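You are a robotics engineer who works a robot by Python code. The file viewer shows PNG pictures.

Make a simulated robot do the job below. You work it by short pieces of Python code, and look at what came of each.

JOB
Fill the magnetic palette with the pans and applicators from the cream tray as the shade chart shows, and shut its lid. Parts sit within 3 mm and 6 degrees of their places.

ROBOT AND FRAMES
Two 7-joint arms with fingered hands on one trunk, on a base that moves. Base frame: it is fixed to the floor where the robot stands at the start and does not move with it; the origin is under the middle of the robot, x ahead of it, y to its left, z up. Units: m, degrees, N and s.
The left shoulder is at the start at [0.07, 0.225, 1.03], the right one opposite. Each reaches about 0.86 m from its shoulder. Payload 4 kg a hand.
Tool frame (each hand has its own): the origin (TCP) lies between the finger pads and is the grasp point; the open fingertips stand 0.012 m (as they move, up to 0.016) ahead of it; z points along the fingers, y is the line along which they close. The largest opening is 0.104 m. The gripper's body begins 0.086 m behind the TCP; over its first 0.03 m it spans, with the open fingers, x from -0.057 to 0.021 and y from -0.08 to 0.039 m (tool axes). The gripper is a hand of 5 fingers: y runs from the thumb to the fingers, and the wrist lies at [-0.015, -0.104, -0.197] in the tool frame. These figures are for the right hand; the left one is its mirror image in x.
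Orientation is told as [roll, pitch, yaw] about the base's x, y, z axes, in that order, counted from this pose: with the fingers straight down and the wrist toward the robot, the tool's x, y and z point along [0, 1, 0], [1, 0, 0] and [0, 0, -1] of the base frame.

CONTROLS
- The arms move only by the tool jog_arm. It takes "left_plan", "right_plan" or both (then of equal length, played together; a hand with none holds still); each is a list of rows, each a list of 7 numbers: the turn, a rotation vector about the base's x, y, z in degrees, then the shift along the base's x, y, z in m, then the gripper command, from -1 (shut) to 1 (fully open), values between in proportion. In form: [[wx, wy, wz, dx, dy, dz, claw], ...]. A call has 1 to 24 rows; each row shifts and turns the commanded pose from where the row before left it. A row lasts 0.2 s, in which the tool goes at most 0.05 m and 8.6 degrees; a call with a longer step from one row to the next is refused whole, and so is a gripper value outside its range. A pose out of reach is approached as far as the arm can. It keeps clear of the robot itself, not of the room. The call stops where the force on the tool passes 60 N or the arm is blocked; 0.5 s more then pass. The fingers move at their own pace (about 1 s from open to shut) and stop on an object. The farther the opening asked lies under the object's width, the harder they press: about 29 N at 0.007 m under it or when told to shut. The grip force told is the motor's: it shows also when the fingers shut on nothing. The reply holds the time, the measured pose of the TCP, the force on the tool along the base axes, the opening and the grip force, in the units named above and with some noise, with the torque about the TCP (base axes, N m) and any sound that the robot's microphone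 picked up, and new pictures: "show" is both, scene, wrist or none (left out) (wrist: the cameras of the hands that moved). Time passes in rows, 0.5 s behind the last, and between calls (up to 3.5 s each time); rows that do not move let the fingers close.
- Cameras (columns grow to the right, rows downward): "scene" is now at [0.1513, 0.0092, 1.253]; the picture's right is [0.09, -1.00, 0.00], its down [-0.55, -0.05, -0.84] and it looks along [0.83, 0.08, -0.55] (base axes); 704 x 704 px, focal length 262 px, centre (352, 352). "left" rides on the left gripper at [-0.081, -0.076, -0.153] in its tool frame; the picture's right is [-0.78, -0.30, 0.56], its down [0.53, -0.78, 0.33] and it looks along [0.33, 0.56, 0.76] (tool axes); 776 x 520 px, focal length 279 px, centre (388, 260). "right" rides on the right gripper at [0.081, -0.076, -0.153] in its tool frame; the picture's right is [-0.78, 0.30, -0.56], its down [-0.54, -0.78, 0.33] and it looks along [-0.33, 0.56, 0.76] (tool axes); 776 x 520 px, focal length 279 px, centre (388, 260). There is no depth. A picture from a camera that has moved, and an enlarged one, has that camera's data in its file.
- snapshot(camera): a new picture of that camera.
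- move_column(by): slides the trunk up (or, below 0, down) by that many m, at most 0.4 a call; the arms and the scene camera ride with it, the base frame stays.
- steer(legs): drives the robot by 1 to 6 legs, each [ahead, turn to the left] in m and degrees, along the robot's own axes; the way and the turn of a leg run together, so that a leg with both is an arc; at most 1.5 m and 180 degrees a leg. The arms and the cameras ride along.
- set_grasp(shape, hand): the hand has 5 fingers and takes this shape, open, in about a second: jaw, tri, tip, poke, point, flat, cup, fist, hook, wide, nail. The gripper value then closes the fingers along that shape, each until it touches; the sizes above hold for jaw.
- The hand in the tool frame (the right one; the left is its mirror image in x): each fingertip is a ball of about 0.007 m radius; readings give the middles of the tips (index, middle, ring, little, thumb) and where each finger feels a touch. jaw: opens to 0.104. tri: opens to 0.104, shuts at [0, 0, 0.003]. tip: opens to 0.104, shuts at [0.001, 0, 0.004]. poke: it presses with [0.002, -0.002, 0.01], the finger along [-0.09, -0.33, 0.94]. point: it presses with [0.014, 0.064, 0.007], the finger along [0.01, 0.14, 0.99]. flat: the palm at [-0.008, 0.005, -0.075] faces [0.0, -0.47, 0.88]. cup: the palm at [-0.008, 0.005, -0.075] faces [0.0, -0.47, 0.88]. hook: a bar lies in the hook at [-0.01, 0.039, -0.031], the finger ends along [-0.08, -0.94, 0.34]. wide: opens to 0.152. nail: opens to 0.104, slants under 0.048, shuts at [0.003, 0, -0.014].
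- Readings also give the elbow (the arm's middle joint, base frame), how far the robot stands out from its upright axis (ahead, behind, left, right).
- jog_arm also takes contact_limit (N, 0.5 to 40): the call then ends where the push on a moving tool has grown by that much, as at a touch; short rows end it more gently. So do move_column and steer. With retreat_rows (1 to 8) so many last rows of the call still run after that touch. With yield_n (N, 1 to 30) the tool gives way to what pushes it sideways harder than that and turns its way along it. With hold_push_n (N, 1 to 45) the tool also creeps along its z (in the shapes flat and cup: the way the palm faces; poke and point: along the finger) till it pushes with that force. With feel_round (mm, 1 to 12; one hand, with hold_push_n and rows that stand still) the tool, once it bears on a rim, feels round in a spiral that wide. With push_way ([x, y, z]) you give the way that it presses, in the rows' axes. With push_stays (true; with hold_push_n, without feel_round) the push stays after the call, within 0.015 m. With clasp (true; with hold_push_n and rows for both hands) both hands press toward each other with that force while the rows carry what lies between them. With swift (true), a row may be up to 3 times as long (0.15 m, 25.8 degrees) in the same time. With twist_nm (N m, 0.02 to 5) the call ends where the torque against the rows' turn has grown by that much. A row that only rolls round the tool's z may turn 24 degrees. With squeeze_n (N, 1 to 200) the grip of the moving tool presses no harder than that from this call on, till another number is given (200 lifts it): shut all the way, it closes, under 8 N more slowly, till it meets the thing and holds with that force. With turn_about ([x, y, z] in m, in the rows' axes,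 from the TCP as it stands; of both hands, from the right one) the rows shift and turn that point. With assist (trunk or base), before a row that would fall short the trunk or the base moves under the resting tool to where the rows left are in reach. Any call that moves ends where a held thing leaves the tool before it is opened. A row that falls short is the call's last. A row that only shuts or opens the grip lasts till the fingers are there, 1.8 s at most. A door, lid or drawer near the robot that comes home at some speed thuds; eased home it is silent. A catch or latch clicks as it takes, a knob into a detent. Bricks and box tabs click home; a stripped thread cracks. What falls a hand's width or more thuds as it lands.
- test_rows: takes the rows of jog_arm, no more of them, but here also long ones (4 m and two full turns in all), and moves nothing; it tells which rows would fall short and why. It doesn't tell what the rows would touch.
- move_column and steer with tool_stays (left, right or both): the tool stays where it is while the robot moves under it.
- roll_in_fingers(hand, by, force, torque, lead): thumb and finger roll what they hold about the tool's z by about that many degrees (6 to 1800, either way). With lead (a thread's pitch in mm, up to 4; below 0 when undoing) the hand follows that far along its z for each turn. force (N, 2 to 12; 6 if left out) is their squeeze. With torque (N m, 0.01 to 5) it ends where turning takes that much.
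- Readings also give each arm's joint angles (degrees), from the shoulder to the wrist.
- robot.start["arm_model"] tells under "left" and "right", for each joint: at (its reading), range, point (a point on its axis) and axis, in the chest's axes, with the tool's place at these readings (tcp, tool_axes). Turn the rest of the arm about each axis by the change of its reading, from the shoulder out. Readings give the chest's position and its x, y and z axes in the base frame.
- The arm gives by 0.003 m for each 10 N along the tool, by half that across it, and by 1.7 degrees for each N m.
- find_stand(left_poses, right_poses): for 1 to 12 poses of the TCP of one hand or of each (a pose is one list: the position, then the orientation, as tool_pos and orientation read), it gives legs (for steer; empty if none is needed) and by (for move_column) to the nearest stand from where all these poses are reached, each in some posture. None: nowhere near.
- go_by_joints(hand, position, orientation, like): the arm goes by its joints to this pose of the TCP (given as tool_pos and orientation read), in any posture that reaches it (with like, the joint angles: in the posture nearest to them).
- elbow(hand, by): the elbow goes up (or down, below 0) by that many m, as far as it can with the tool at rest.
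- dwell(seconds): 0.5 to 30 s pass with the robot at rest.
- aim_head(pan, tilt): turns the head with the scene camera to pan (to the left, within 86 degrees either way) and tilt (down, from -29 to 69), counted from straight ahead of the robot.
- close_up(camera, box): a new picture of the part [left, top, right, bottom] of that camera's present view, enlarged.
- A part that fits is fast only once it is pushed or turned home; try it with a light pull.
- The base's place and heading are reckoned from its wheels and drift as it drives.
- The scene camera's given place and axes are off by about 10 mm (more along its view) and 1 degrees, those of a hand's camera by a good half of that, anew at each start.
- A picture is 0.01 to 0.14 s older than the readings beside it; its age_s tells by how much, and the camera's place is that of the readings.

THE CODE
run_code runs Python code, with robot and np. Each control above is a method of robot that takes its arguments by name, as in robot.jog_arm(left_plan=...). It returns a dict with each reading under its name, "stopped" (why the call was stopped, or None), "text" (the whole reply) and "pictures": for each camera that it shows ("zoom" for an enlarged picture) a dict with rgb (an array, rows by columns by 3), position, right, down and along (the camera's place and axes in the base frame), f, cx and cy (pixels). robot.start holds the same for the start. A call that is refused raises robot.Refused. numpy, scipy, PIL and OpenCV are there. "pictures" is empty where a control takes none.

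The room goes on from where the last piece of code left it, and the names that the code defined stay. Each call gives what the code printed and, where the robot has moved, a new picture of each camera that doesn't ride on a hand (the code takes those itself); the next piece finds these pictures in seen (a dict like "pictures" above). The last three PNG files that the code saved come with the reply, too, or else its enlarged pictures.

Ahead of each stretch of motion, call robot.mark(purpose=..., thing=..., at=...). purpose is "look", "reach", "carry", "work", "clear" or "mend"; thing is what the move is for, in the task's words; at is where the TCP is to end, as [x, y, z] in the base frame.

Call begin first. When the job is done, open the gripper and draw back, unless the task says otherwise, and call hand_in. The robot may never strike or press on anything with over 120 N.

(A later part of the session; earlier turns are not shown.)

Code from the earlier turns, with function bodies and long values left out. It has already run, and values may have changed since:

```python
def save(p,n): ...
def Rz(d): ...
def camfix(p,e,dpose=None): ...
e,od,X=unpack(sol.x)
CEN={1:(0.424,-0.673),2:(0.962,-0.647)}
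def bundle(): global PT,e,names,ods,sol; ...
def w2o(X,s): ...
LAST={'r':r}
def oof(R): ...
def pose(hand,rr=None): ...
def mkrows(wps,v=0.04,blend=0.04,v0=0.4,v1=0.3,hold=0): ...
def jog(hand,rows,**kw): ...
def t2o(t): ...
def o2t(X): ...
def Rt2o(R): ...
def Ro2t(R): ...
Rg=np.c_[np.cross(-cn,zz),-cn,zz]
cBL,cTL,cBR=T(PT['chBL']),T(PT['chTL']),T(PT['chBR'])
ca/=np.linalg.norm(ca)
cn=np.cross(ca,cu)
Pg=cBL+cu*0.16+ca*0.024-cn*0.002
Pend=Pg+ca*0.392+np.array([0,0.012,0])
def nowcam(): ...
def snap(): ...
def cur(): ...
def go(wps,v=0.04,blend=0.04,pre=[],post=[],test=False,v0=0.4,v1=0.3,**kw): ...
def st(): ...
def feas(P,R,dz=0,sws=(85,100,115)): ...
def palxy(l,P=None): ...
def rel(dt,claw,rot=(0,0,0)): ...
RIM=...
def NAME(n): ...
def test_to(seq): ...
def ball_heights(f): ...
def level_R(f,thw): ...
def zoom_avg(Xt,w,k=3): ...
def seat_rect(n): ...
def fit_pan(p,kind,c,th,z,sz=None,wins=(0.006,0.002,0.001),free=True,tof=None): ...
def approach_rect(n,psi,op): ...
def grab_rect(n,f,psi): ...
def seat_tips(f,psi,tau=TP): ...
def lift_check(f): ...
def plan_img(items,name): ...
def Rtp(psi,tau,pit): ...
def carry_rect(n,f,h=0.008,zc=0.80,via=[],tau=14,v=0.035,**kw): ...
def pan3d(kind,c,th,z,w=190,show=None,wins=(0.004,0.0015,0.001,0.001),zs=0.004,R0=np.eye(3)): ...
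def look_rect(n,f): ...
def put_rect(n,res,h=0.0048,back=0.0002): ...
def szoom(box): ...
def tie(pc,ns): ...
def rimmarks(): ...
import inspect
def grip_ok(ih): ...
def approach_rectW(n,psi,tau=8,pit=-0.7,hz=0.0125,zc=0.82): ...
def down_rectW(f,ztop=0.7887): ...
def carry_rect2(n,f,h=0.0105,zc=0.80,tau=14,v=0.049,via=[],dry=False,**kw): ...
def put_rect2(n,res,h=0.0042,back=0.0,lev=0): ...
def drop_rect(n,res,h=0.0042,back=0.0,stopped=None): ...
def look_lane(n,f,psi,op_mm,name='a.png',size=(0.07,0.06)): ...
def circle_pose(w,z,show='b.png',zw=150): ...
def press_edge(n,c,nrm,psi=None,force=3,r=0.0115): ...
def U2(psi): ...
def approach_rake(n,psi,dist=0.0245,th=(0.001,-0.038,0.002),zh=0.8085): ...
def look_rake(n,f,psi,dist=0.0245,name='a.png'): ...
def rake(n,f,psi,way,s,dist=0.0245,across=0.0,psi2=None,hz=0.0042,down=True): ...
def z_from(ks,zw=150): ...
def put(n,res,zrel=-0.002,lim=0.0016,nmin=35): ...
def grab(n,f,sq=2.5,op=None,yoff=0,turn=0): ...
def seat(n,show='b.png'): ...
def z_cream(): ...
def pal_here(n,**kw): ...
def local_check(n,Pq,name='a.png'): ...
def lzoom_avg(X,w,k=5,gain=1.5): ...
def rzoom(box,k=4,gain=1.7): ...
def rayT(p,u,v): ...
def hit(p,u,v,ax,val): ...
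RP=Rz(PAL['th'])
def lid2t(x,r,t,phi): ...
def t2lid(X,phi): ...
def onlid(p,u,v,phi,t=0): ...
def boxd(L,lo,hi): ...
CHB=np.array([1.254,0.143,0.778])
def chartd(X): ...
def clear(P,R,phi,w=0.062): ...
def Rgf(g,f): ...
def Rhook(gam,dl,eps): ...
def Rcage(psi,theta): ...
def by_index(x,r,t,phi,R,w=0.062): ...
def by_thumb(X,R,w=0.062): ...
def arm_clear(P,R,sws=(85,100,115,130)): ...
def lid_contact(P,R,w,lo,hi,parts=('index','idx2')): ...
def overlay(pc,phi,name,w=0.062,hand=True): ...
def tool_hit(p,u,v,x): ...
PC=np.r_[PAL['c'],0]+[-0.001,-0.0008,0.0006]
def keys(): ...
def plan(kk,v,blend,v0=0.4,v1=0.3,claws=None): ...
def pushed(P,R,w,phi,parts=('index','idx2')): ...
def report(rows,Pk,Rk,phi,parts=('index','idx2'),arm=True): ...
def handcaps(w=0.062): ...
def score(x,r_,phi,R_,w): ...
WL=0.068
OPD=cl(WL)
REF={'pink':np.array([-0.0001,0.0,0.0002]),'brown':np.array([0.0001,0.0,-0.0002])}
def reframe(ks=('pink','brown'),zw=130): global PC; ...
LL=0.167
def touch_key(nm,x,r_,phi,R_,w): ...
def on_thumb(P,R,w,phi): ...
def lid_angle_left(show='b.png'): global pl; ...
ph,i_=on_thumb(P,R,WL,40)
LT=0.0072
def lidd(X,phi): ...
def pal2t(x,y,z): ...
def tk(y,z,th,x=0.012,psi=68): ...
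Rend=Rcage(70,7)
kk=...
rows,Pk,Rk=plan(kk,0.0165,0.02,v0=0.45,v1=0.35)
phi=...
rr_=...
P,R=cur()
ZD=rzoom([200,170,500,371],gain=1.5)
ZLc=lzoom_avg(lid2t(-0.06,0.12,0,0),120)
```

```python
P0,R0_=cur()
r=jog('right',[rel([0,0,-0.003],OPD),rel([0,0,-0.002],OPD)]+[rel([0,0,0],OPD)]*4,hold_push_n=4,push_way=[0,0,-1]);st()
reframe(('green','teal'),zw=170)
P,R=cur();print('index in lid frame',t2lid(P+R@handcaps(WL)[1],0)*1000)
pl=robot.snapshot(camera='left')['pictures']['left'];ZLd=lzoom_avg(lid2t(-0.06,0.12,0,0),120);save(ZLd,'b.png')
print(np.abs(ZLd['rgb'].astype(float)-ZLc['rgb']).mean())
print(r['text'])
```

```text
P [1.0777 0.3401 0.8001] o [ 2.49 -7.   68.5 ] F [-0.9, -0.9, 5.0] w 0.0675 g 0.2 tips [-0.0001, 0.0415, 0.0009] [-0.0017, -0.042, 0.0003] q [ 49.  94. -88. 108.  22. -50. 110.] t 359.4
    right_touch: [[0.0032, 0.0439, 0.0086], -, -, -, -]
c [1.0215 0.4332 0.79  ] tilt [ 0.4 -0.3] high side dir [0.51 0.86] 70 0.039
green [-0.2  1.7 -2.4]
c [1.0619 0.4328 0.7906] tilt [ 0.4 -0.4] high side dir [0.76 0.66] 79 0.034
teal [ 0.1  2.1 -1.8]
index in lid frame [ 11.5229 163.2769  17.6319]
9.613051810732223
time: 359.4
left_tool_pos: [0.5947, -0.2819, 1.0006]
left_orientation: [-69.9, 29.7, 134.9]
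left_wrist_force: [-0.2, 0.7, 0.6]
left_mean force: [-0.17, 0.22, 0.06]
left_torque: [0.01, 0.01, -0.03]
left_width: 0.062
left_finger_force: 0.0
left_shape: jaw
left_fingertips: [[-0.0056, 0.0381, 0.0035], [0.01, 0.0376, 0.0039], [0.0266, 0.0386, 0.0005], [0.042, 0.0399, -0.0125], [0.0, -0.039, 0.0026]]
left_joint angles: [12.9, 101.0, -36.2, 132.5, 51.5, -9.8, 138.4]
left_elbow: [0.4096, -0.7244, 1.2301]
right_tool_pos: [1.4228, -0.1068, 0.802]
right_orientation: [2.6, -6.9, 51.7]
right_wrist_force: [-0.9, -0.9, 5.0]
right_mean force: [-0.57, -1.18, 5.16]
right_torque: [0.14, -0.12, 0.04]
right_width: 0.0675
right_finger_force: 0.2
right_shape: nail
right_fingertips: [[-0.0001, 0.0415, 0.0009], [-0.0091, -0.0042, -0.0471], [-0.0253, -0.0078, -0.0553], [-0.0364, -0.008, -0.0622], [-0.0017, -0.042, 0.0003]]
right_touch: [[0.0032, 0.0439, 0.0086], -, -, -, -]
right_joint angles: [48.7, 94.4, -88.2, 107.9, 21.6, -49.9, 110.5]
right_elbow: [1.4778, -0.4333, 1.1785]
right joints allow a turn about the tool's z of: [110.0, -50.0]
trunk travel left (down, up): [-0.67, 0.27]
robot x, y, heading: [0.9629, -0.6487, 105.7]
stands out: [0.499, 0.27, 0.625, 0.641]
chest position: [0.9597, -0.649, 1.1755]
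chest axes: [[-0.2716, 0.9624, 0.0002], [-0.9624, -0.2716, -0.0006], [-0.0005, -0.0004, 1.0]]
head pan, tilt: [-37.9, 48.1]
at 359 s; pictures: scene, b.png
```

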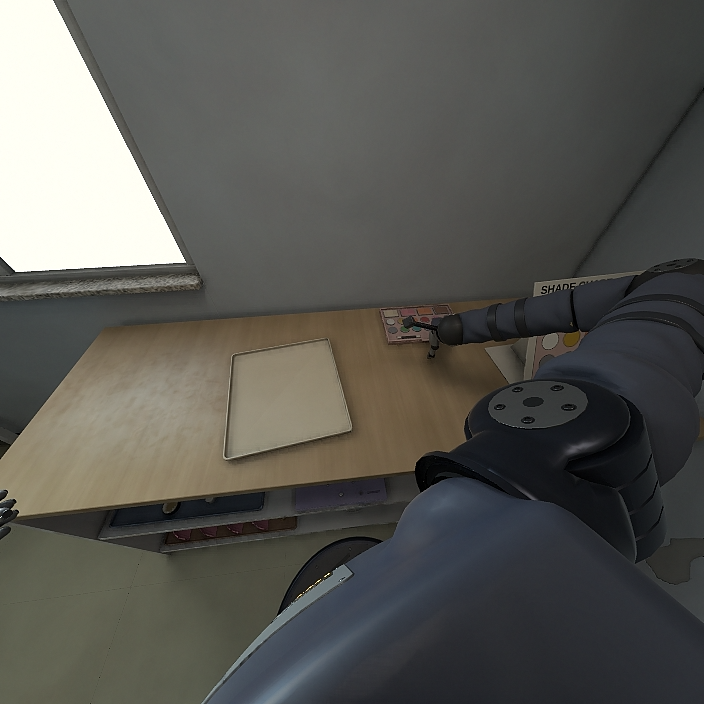

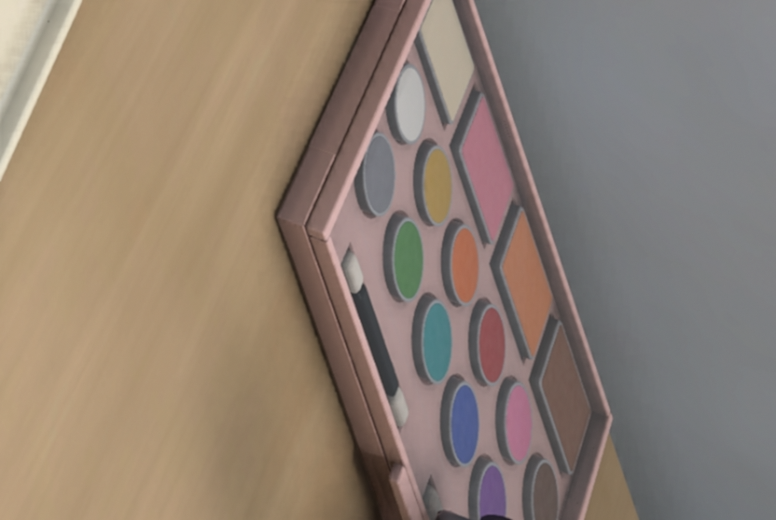

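```python
s0=robot.start
print({k:s0[k] for k in ('right_tool_pos','right_orientation','right_joint angles','right_elbow','chest position','left_tool_pos')})
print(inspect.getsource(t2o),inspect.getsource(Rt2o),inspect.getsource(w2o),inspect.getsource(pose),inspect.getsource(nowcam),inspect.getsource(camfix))
print(Pg,Pend,oof(Rg),ca,cBL,cTL,cBR,cn)
BC=o2t([0.9629,-0.6487,0]);print('base',BC)
P,R=cur()
for tg,psi,th in [((1.03,0.18,0.86),75,10),((1.10,0.13,0.85),70,10),((1.05,0.17,0.86),75,25),((1.12,0.12,0.86),65,25),((1.15,0.08,0.87),60,25)]:
    Rw=Rcage(psi,th);tg=np.array(tg);C,_,_=handcaps(0.1);rad=max((np.linalg.norm((tg+X@Rw.T-BC)[:,:2],axis=1)+r_).max() for X,r_ in C.values())
    print(tg,psi,th,'radius %.3f'%rad,feas(tg,Rw,sws=(90,115)),test_to([(P+[0,0,0.03],R),(tg,Rw)]))
print('chart corner radius',np.linalg.norm(CHB[:2]-BC[:2]))
```

```text
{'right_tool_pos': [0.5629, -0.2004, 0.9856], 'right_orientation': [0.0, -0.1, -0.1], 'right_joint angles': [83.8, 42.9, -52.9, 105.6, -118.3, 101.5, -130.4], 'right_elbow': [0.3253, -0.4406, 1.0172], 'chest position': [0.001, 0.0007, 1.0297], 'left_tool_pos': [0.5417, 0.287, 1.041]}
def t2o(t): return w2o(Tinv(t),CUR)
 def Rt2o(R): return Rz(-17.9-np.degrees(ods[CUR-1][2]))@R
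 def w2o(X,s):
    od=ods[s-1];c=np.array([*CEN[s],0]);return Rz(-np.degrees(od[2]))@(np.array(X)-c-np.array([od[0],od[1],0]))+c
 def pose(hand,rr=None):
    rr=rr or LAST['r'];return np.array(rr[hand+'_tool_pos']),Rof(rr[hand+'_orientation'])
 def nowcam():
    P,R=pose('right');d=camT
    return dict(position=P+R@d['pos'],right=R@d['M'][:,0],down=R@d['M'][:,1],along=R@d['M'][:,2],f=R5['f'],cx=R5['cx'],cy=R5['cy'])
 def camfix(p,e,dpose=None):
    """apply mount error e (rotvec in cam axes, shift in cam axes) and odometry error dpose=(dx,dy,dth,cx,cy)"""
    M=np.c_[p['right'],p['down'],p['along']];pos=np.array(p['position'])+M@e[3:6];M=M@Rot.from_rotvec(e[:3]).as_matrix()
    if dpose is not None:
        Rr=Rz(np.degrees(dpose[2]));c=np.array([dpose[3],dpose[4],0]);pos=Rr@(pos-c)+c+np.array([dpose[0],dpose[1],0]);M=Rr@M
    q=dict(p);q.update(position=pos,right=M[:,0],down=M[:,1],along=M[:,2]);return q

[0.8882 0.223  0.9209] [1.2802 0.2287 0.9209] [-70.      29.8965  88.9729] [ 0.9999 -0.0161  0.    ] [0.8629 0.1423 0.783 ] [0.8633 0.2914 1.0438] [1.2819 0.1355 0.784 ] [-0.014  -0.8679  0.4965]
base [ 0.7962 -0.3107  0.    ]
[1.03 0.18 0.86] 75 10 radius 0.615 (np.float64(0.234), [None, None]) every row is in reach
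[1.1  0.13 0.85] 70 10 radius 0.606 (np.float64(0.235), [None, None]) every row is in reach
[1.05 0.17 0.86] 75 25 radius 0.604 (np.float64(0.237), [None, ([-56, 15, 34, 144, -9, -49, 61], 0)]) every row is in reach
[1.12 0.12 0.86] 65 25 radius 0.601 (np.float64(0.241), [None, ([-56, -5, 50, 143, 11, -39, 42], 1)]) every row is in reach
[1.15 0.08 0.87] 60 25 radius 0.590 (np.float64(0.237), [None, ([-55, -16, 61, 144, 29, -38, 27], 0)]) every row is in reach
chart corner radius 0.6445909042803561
at 359 s; pictures: scene
```

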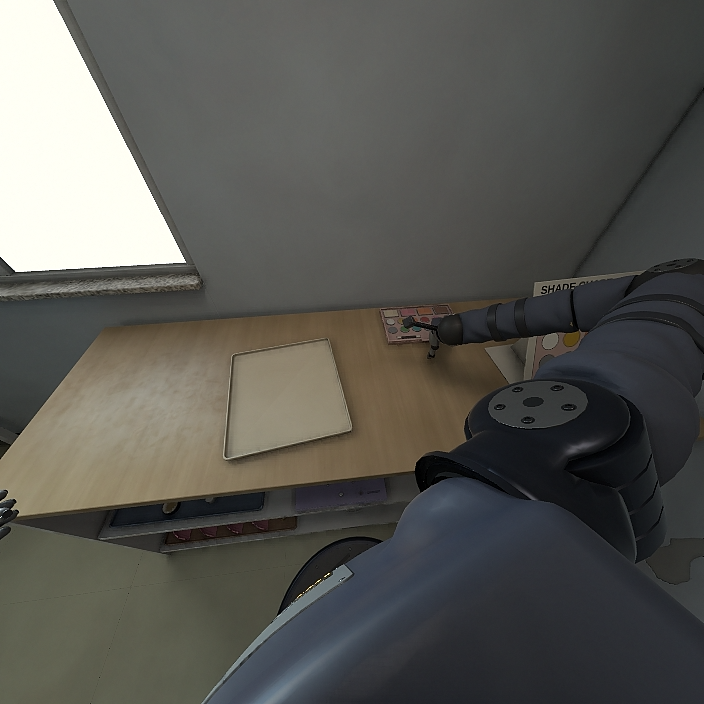

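```python
P,R=cur();Rw=Rcage(85,40);tg=np.array([1.06,0.33,1.135])
wp=[(P+[0,-0.002,0.04],R,OPD),(tg,Rw,1.0)]
t=go(wp,test=True,v=0.045,v0=0.25,v1=0.3);print(t[:22],feas(tg,Rw),arm_clear(tg,Rw))
if t.startswith('every'):
    robot.mark(purpose='clear',thing='palette lid',at=t2o(tg).tolist())
    r=go(wp,v=0.045,v0=0.25,v1=0.3);st();P,R=cur();C,_,_=handcaps(0.1)
    print('elbow',o2t(r['right_elbow']),'lowest point of hand',min(((P+X@R.T)[:,2]-r_).min() for X,r_ in C.values()),r['stands out'])
    Z=szoom([378,285,472,355]);Z['rgb']=np.clip(Z['rgb']*1.4,0,255).astype(np.uint8);save(Z,'a.png')
    p_=snap();q_=dict(p_);q_['rgb']=np.clip(p_['rgb']*1.3,0,255).astype(np.uint8);save(q_,'b.png')
```

```text
every row is in reach
 (np.float64(0.283), [None, None, ([-54, 59, 77, 135, 31, -65, 55], 9)]) [None, None, 239, 226]
P [1.059  0.3292 1.1333] o [  4.24 -39.22  82.35] F [-0.3, 0.4, 0.1] w 0.0952 g 0.1 tips [0.0003, 0.0537, 0.0037] [0.0005, -0.0601, 0.0009] q [ 62. 126. -64. 135.  23. -48.  93.] t 361.9
elbow [ 1.2616 -0.1094  1.2683] lowest point of hand 1.09032147652572 [0.499, 0.27, 0.625, 0.612]
at 363 s; pictures: scene, a.png, b.png
```

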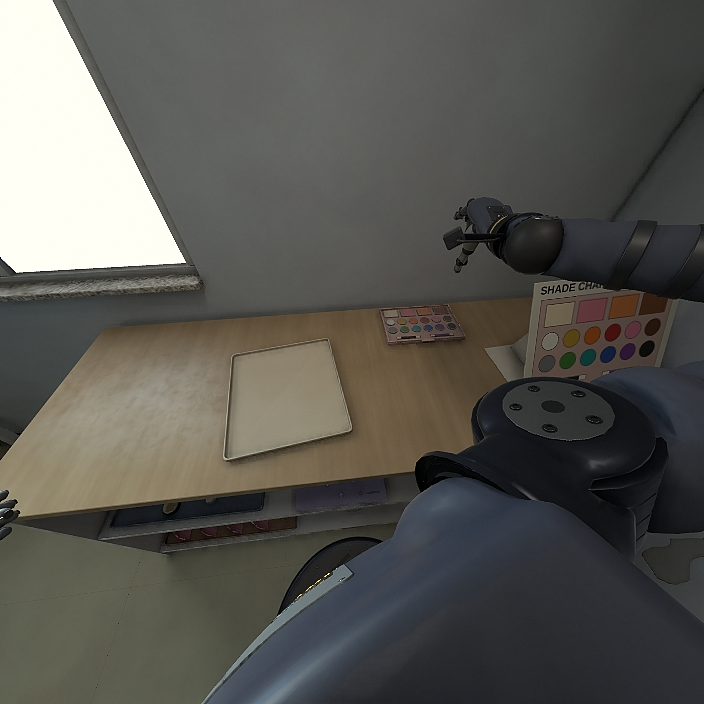

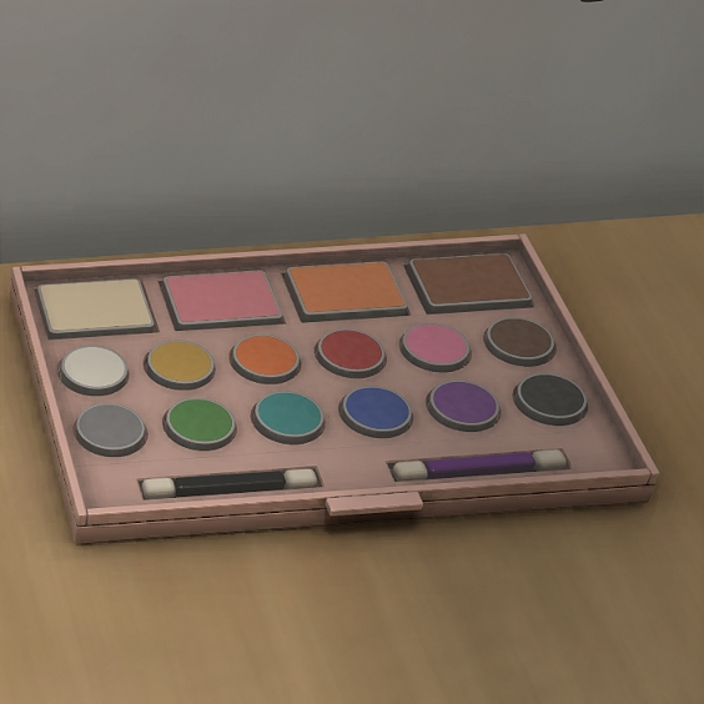

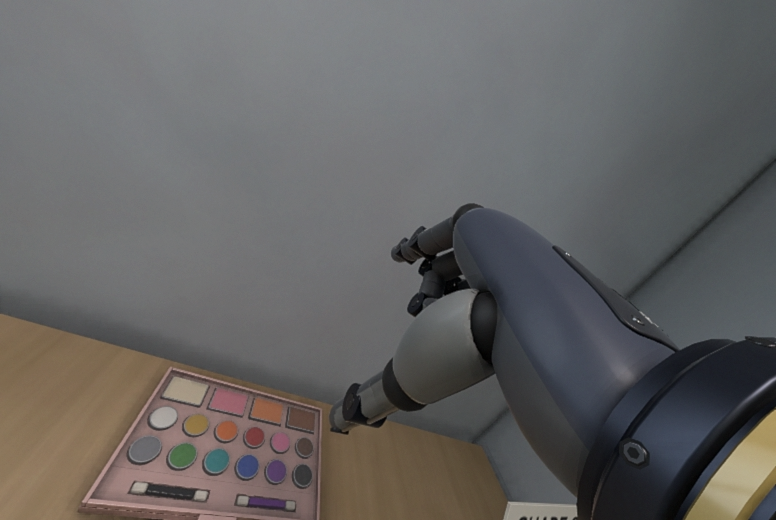

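```python
ZE=szoom([470,270,600,400]);ZE['rgb']=np.clip(ZE['rgb']*1.7,0,255).astype(np.uint8);save(ZE,'a.png')
print(ods,CEN)
```

```text
[[ 0.0262 -0.0038  0.0125]
 [ 0.0345  0.005  -0.0025]
 [ 0.0332  0.0053 -0.0172]] {1: (0.424, -0.673), 2: (0.962, -0.647), 3: (0.962, -0.648)}
at 365 s; pictures: a.png
```

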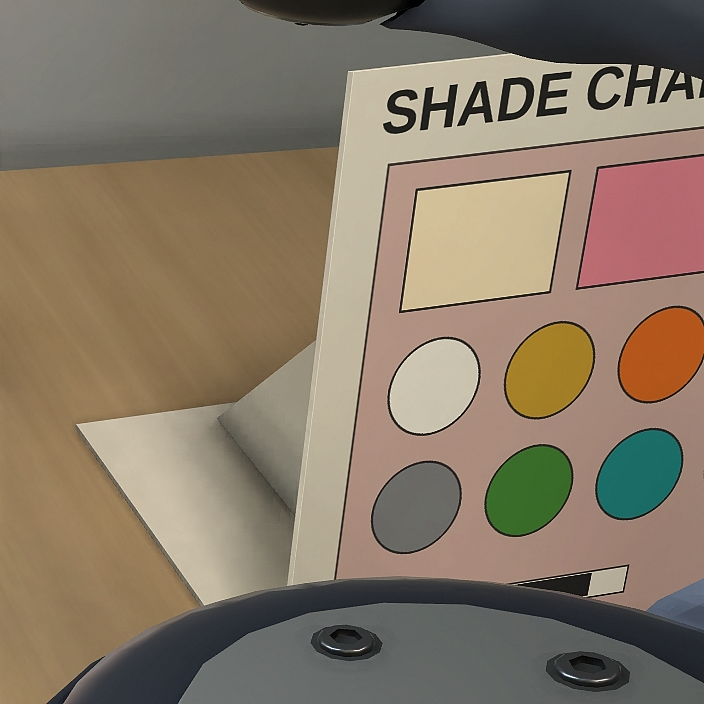

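```python
print('base back-left',hit(ZE,76,425,2,0.781),'gusset tip',hit(ZE,218,418,2,0.781),'top-left',hit(ZE,351,71,2,1.044),'left base edge',hit(ZE,202,605,2,0.781))
ZPal=szoom([378,285,472,355]);print('palette',[hit(ZPal,u,v,2,z_).round(4) for u,v,z_ in [(78,543,0.778),(655,496,0.778)]])
Pl,Rl=pose('left');print('left hand',o2t(Pl),oof(Ro2t(Rl)))
robot.mark(purpose='reach',thing='shade chart',at=[1.589,-0.287,0.921])
r=robot.steer(legs=[[0,-63.4]]);LAST['r']=r;print(r['stopped'],r['robot x, y, heading'],r['left_tool_pos'],r['left_orientation'],r['left_wrist_force'],r['right_wrist_force'])
print([l for l in r['text'].split('\n') if l.split(':')[0] not in r or 'sound' in l])
pl=robot.snapshot(camera='left')['pictures']['left'];save(pl,'a.png')
```

```text
base back-left [1.2499 0.3247 0.781 ] gusset tip [1.334  0.3211 0.781 ] top-left [1.2514 0.2826 1.044 ] left base edge [1.2583 0.1951 0.781 ]
palette [array([0.9555, 0.373 , 0.778 ]), array([1.2104, 0.3735, 0.778 ])]
left hand [ 0.3375 -0.0666  1.0008] [-69.8     29.6    151.7166]
None [0.9598, -0.6518, 41.3] [1.1327, -0.1582, 1.0004] [-69.8, 29.7, 70.8] [0.2, -0.2, -0.7] [-0.1, -0.2, 0.0]
[]
at 371 s; pictures: scene, a.png
```

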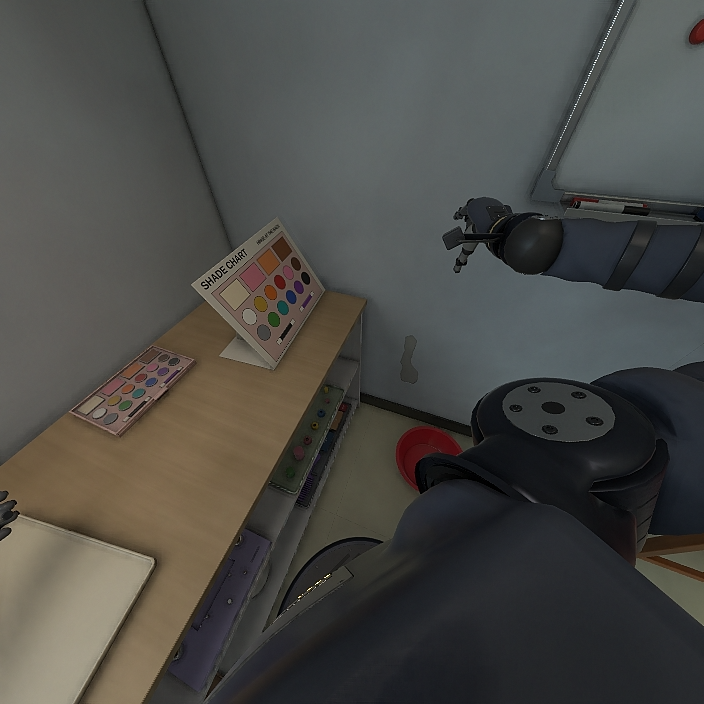

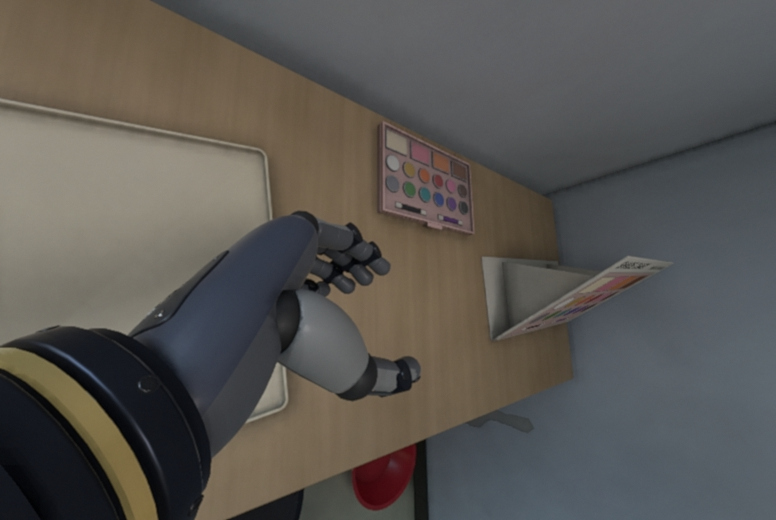

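```python
CUR=2
ZF1=szoom([180,250,310,380]);ZF1['rgb']=np.clip(ZF1['rgb']*1.4,0,255).astype(np.uint8);save(ZF1,'a.png')
def lz(box,k=3,gain=1.5):
    Zs=[robot.close_up(camera='left',box=box)['pictures']['zoom'] for i in range(k)];Z=dict(Zs[-1]);Z['rgb']=np.clip(np.mean([z_['rgb'] for z_ in Zs],0)*gain,0,255).astype(np.uint8);return camfix(Z,e['l'])
ZF2=lz([470,225,680,366]);save(ZF2,'b.png')
ZF3=lz([335,110,535,244]);save(ZF3,'c.png')
```

```text
at 375 s; pictures: a.png, b.png, c.png
```

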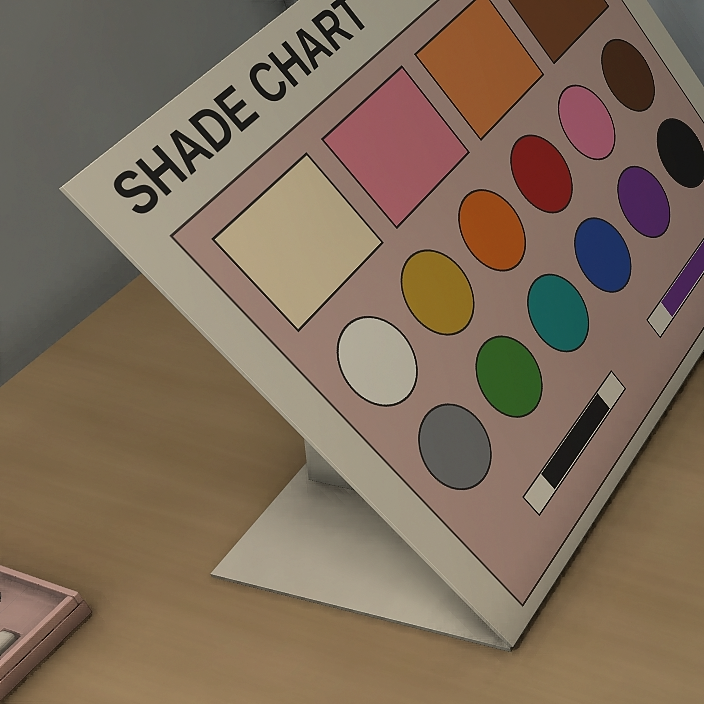

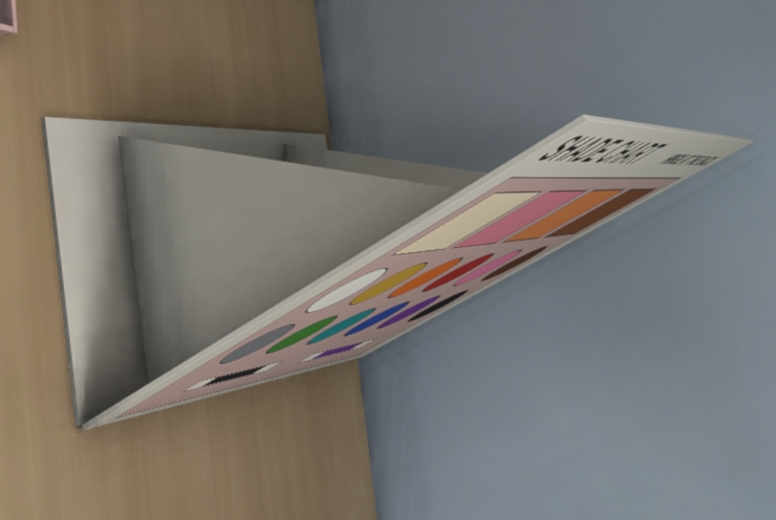

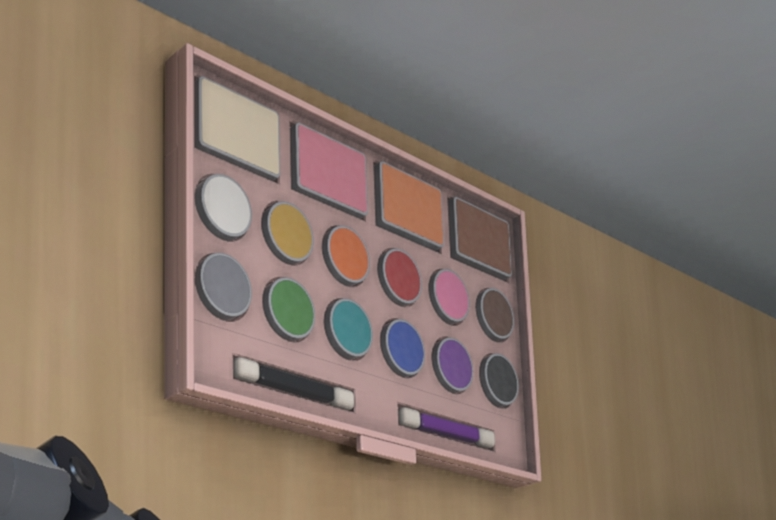

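```python
def tri2(A,B):
    (o1,d1),(o2,d2)=rayT(*A),rayT(*B);t_=np.linalg.lstsq(np.c_[d1,-d2],o2-o1,rcond=None)[0];X1,X2=o1+d1*t_[0],o2+d2*t_[1];return ((X1+X2)/2).round(4),round(np.linalg.norm(X1-X2)*1000,1)
def survey():
    print('TL',tri2((ZF1,61,188),(ZF2,585,117)),'BL',tri2((ZF1,514,647),(ZF2,84,428)),'base back-left',tri2((ZF1,211,574),(ZF2,45,118)))
    print('left cam: TR',hit(ZF2,752,141,2,1.044).round(4),'TL',hit(ZF2,585,117,2,1.044).round(4),'BL',hit(ZF2,84,428,2,0.783).round(4),'BR',hit(ZF2,360,357,2,0.783).round(4),'base back right',hit(ZF2,328,134,2,0.781).round(4))
    q=np.array([hit(ZF3,u,v,2,0.7985)[:2] for u,v in [(188,44),(525,212),(540,478),(187,391)]]);print('lid corners',q.round(4),'scene FR',hit(ZF1,80,595,2,0.7985).round(4))
    return q
q=survey()
exp=np.array([palxy(np.array(l)) for l in [(-0.1255,0.09),(0.1255,0.09),(0.1255,-0.0765),(-0.1255,-0.0765)]]);print('expected',exp.round(4))
print('tray corners',[hit(camfix(pl,e['l']),u,v,2,0.79).round(4) for u,v in [(266,151),(288,405)]],RIM[2])
print('table corners',[hit(camfix(pl,e['l']),u,v,2,0.778).round(4) for u,v in [(575,378),(553,198),(212,520),(152,0)]])
Pl,Rl=pose('left');print(o2t(Pl),oof(Ro2t(Rl)))
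```

```text
TL (array([1.2543, 0.2881, 1.0432]), np.float64(1.8)) BL (array([1.2657, 0.1383, 0.7838]), np.float64(3.9)) base back-left (array([1.2507, 0.3285, 0.7829]), np.float64(2.5))
left cam: TR [1.6882 0.3193 1.044 ] TL [1.2542 0.2886 1.044 ] BL [1.2699 0.139  0.783 ] BR [1.6917 0.1679 0.783 ] base back right [1.6867 0.3625 0.781 ]
lid corners [[0.9569 0.5416]
 [1.2088 0.5412]
 [1.2058 0.3756]
 [0.9548 0.3734]] scene FR [1.2029 0.3687 0.7985]
expected [[0.9583 0.542 ]
 [1.2092 0.5372]
 [1.206  0.3707]
 [0.9551 0.3755]]
tray corners [array([0.7683, 0.4188, 0.79  ]), array([0.8142, 0.0968, 0.79  ])] (array([0.766 , 0.4153]), array([0.8112, 0.0901]))
table corners [array([ 1.7103, -0.0043,  0.778 ]), array([1.7115, 0.5899, 0.778 ]), array([ 0.745 , -0.0036,  0.778 ]), array([0.6355, 0.5694, 0.778 ])]
[0.8096 0.2083 1.0004] [-69.8     29.7     88.5544]
at 375 s; pictures: none, as the robot has not moved
```

```python
TLc=np.array([1.2543,0.2881,1.0432]);BLc=np.array([1.2657,0.1383,0.7838]);yawc=4.0
Rg2=Rz(yawc+0.9)@Rg;cav=U2(yawc);nb=np.cross(TLc-BLc,cav);nb/=np.linalg.norm(nb);print('back normal',nb,'pinch axis',Rg2[:,1],'fingers',Rg2[:,2])
Pg2=BLc+(TLc-BLc)*0.529+cav*0.025+nb*0.0015;print(Pg2)
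def lgo(wps,c0,**kw):
    Pl,Rl=pose('left');W=[(Pl,Rl,c0)]+[(t2o(p),Rt2o(R_),c) for p,R_,c in wps];return mkrows(W,**kw)
rows,Pk,Rk=lgo([(Pg2-Rg2[:,2]*0.08,Rg2,0.2),(Pg2,Rg2,0.2)],0.2,v=0.04,blend=0.06,v0=0.35,v1=0.2)
t=robot.test_rows(left_plan=rows)['text'];print(len(rows),t[:300]);print(np.round([o2t(p) for p in Pk],3))
if t.startswith('every'):
    robot.mark(purpose='reach',thing='shade chart',at=t2o(Pg2).tolist())
    r=jog('left',rows);print(r['left_tool_pos'],r['left_wrist_force'],r['left_joint angles'],r.get('left_touch'))
    pl=robot.snapshot(camera='left')['pictures']['left'];ZG=lz([290,190,590,391]);save(ZG,'a.png')
    Pl,Rl=pose('left');print('TCP',o2t(Pl),'off plane mm',(o2t(Pl)-Pg2)@nb*1000)
```

```text
back normal [-0.0604  0.8632 -0.5012] pinch axis [-0.0586  0.8649 -0.4984] fingers [ 0.9491 -0.1066 -0.2965]
[1.2845 0.2206 0.9203]
15 every row is in reach
left fingertips at the last pose, as now bent (base frame): [[1.602, -0.26, 0.905], [1.594, -0.266, 0.891], [1.584, -0.27, 0.879], [1.567, -0.27, 0.87], [1.582, -0.326, 0.939]]
[[0.81  0.208 1.   ]
 [0.823 0.209 0.998]
 [0.849 0.21  0.995]
 [0.888 0.212 0.989]
 [0.926 0.214 0.984]
 [0.964 0.216 0.979]
 [1.003 0.218 0.973]
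 [1.041 0.22  0.968]
 [1.08  0.222 0.962]
 [1.118 0.224 0.957]
 [1.157 0.226 0.951]
 [1.195 0.228 0.945]
 [1.233 0.226 0.936]
 [1.26  0.223 0.928]
 [1.277 0.221 0.923]
 [1.285 0.221 0.92 ]]
[1.5879, -0.2929, 0.9195] [-0.3, 0.1, -0.8] [51.8, -2.1, -54.4, 64.8, 14.9, -46.9, 134.1] None
TCP [1.2842 0.2188 0.9195] off plane mm -1.1161216204278988
at 381 s; pictures: scene, a.png
```

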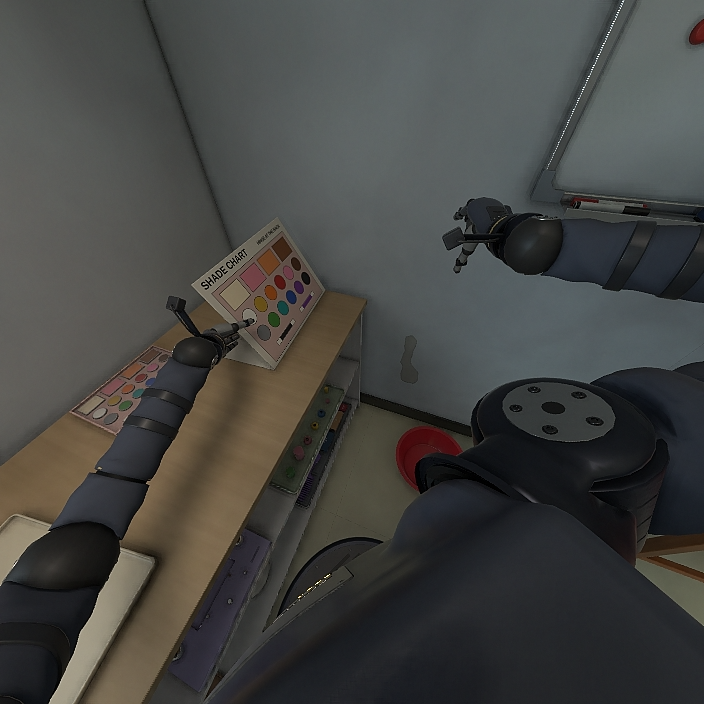

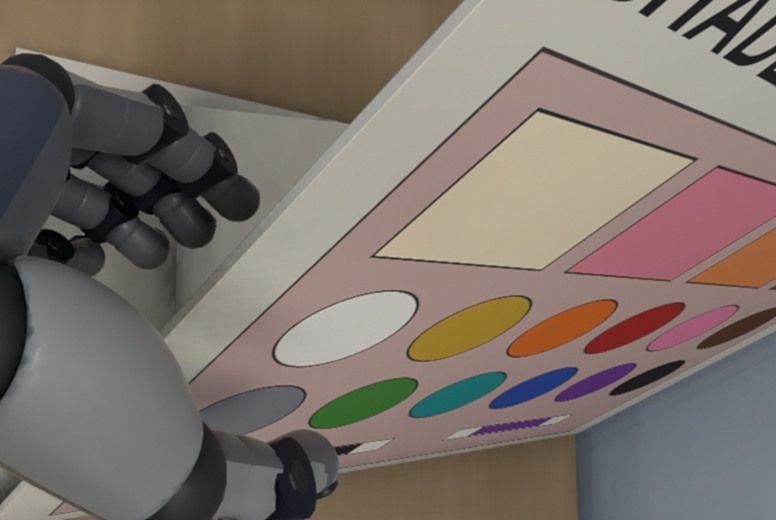

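```python
def hitplane(p,u,v,X0,n):
    o,d=rayT(p,u,v);return o+d*((X0-o)@n)/(d@n)
offs=[(hitplane(ZG,u,v,BLc,cav)-o2t(Pl))@nb*1000 for u,v in [(166,338),(320,172),(474,2)]];print('board from TCP along its normal, mm',np.round(offs,1))
PgE=Pg+[0.003,0,0]
if np.abs(np.mean(offs))<5:
    dn=float(np.clip(np.mean(offs)/1000,-0.004,0.004))
    robot.mark(purpose='carry',thing='shade chart',at=t2o(PgE).tolist())
    r=jog('left',[rel(nb*dn,0.0),rel([0,0,0],-1),rel([0,0,0],-1)],squeeze_n=20);print('grip',r['left_width'],r['left_finger_force'],r['left_wrist_force'],r.get('left_touch'))
    rows,Pk,Rk=lgo([(np.r_[PgE[:2],o2t(pose('left')[0])[2]],Rg,-1)],-1,v=0.022,v0=0.25,v1=0.25)
    t=robot.test_rows(left_plan=rows)['text'];print(len(rows),t[:22],rows[5])
```

```text
board from TCP along its normal, mm [-2.1 -1.6 -0.6]
grip 0.0 19.9 [0.5, 0.0, 0.0] [[-0.0032, -0.0017, 0.0028], [0.0108, -0.0023, 0.0032], [0.0268, -0.0017, 0.0002], [0.0425, -0.002, -0.0114], [0.0002, -0.005, 0.0027]]
21 every row is in reach
 [-0.012927687879911607, -0.006045536333337953, -0.25480878568422033, -0.020408566803515216, 0.006767633046233401, 0.0, -1.0]
at 385 s; pictures: scene
```

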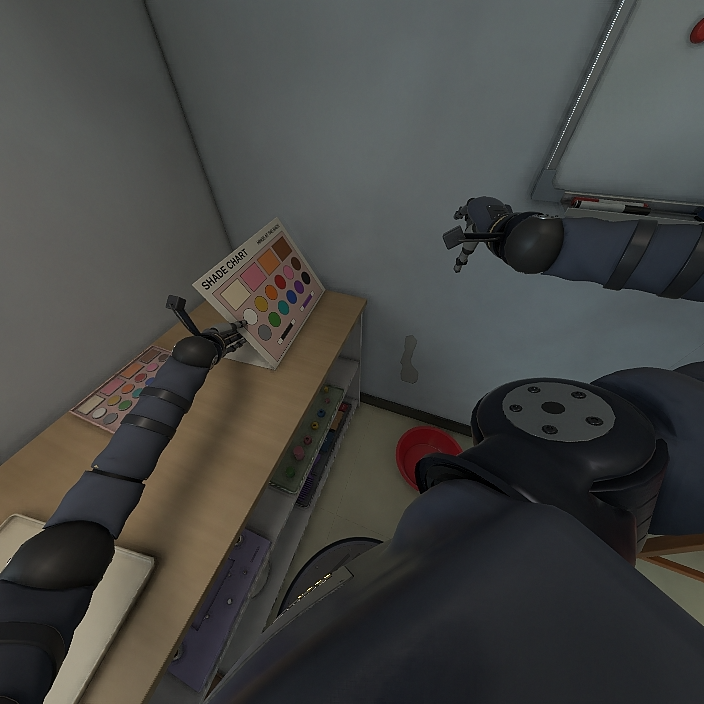

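```python
r=jog('left',rows);print(r['stopped'],r['left_tool_pos'],r['left_wrist_force'],r['left_torque'],r['left_finger_force'],r.get('left_touch'))
print([l for l in r['text'].split('\n') if l.split(':')[0] not in r or 'sound' in l])
pl=robot.snapshot(camera='left')['pictures']['left'];save(pl,'a.png')
ZH=szoom([0,250,300,550]);ZH['rgb']=np.clip(ZH['rgb']*1.3,0,255).astype(np.uint8);save(ZH,'b.png')
```

```text
None [1.2128, -0.1677, 0.9215] [0.0, -0.7, -0.8] [0.13, 0.0, -0.01] 20.3 [[-0.0073, -0.0008, 0.0042], [0.0108, -0.0022, 0.0036], [0.0277, -0.0023, -0.0001], [0.0424, -0.002, -0.0098], [0.0001, -0.0034, 0.0023]]
[]
at 392 s; pictures: scene, a.png, b.png
```

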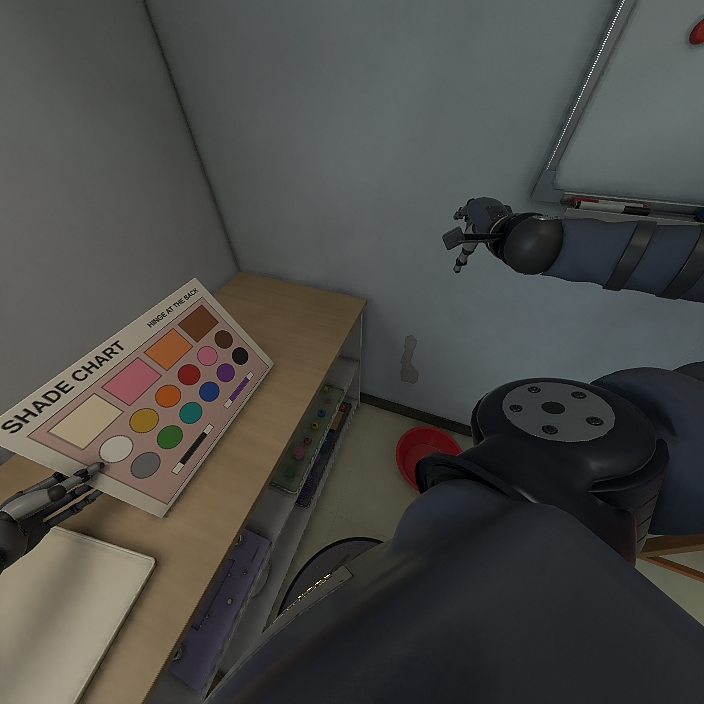

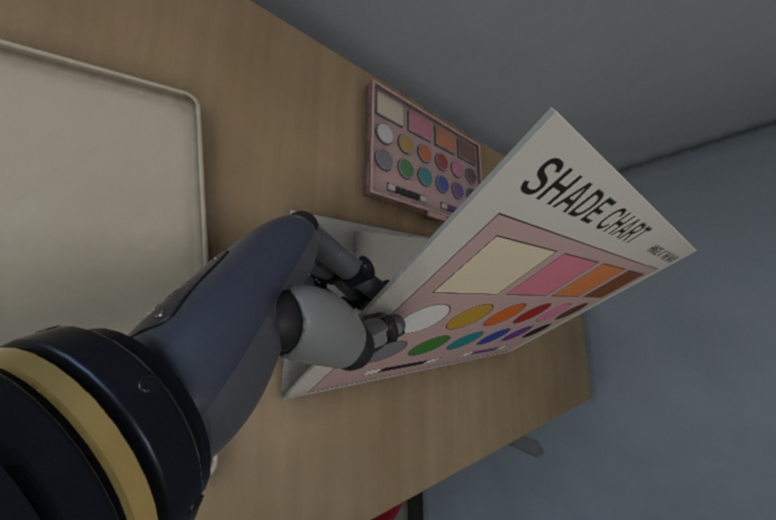

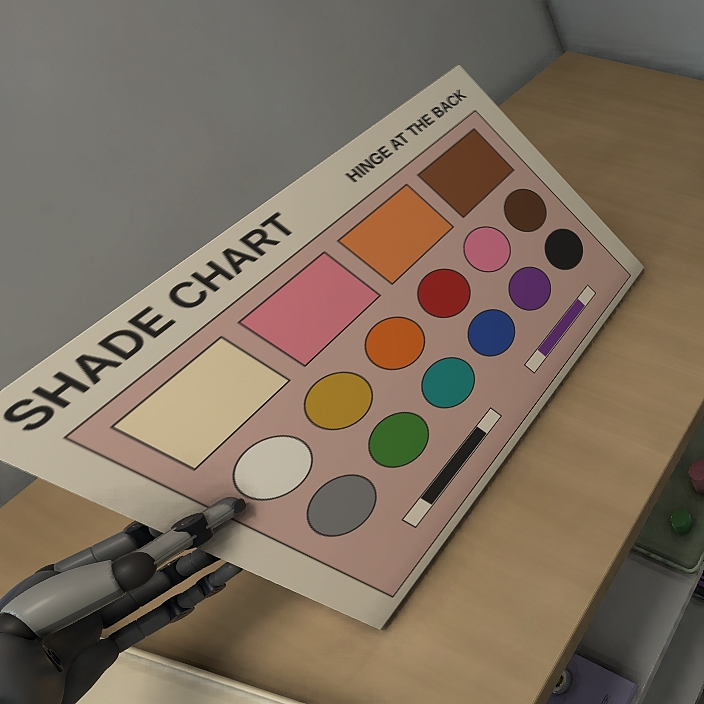

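```python
plc=camfix(pl,e['l'])
print('BL',tri2((ZH,383,628),(plc,283,398)),'was',cBL)
print('BR',tri2((ZH,643,269),(plc,510,351)),hit(ZH,643,269,2,0.783).round(4),'was',cBR)
print('TR',tri2((ZH,459,66),(plc,697,250)))
print('TL',hit(plc,553,109,2,1.0435).round(4),'was',cTL)
Pl,Rl=pose('left');P=o2t(Pl);R=Ro2t(Rl);tg=np.array([0.76,0.20,1.0])
rows,Pk,Rk=lgo([(P-R[:,2]*0.065,R,0.7),(tg,R,1.0)],0.1,v=0.035,blend=0.05,v0=0.3,v1=0.3)
rows=[[0,0,0,0,0,0,0.1]]+rows
print(len(rows),robot.test_rows(left_plan=rows)['text'][:300])
```

```text
BL (array([0.8653, 0.1409, 0.7853]), np.float64(2.6)) was [0.8629 0.1423 0.783 ]
BR (array([1.2791, 0.1497, 0.7882]), np.float64(6.8)) [1.2794 0.1496 0.783 ] was [1.2819 0.1355 0.784 ]
TR (array([1.2787, 0.2986, 1.0452]), np.float64(4.1))
TL [0.8693 0.2965 1.0435] was [0.8633 0.2914 1.0438]
9 every row is in reach
left fingertips at the last pose, as now bent (base frame): [[1.09, -0.149, 1.002], [1.082, -0.155, 0.986], [1.071, -0.159, 0.976], [1.052, -0.159, 0.967], [1.083, -0.161, 1.003]]
at 394 s; pictures: scene
```

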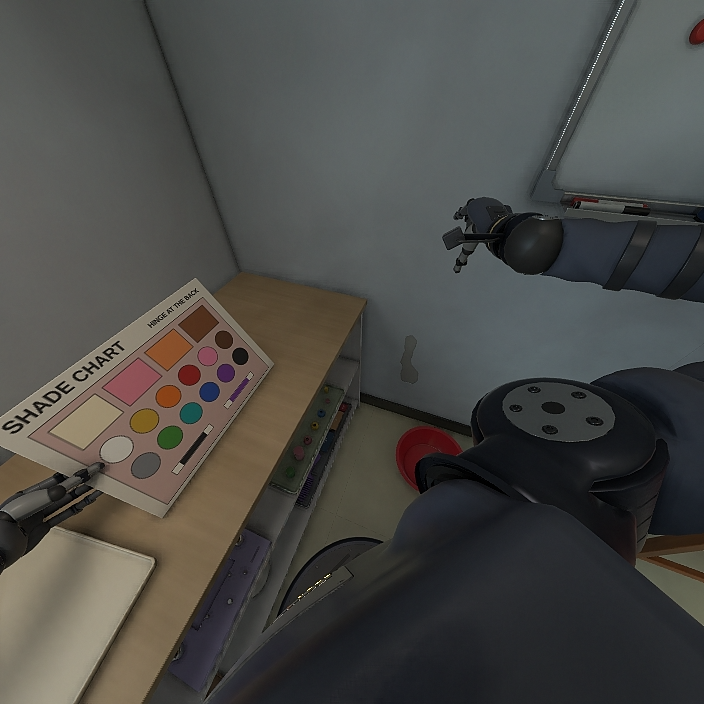

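```python
robot.mark(purpose='clear',thing='shade chart',at=t2o(tg).tolist())
r=jog('left',rows);print(r['stopped'],r['left_tool_pos'],r['left_wrist_force'],r['left_width'],r.get('left_touch'),r['right_width'],r.get('right_touch'))
print([l for l in r['text'].split('\n') if l.split(':')[0] not in r or 'sound' in l])
pl=robot.snapshot(camera='left')['pictures']['left'];save(pl,'a.png')
ZI=lzoom_avg([1.07,0.455,0.79],170);save(ZI,'b.png')
ZJ=szoom([0,250,300,550])
print('chart now',hit(ZJ,383,628,2,0.783).round(4),np.abs(ZJ['rgb'][60:420,250:660]*1.3-ZH['rgb'][60:420,250:660]).mean())
```

```text
None [1.0811, -0.1522, 0.9999] [-0.2, -0.4, -0.3] 0.1038 None 0.0948 None
[]
chart now [0.864  0.1416 0.783 ] 6.623112691960254
at 400 s; pictures: scene, a.png, b.png
```

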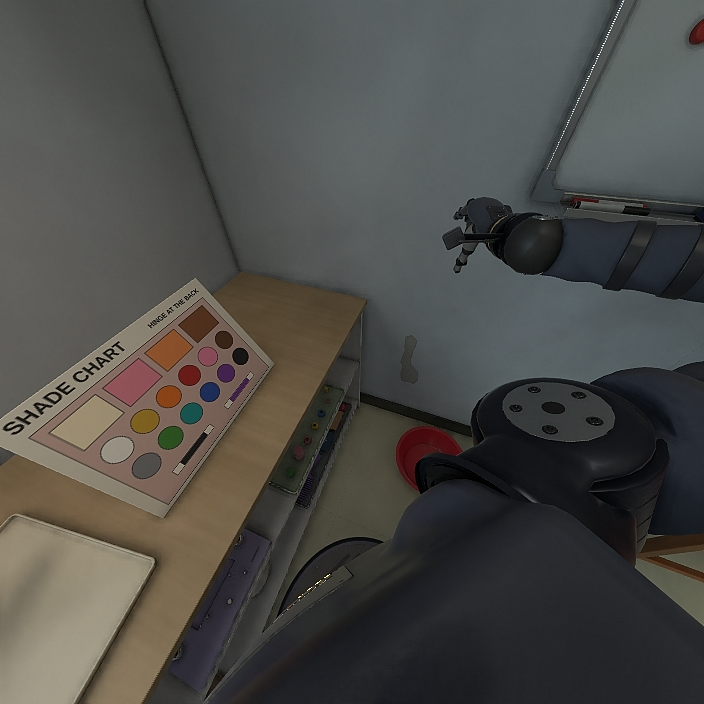

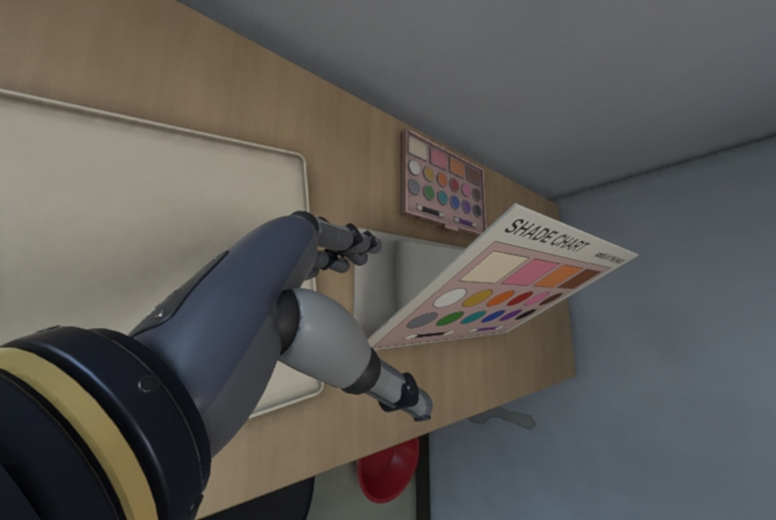

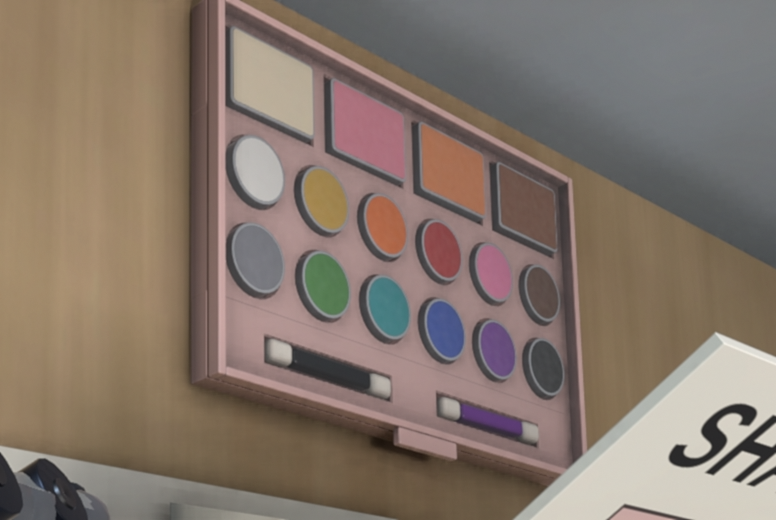

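Request:
hand_in()

```text
Handed in.
```

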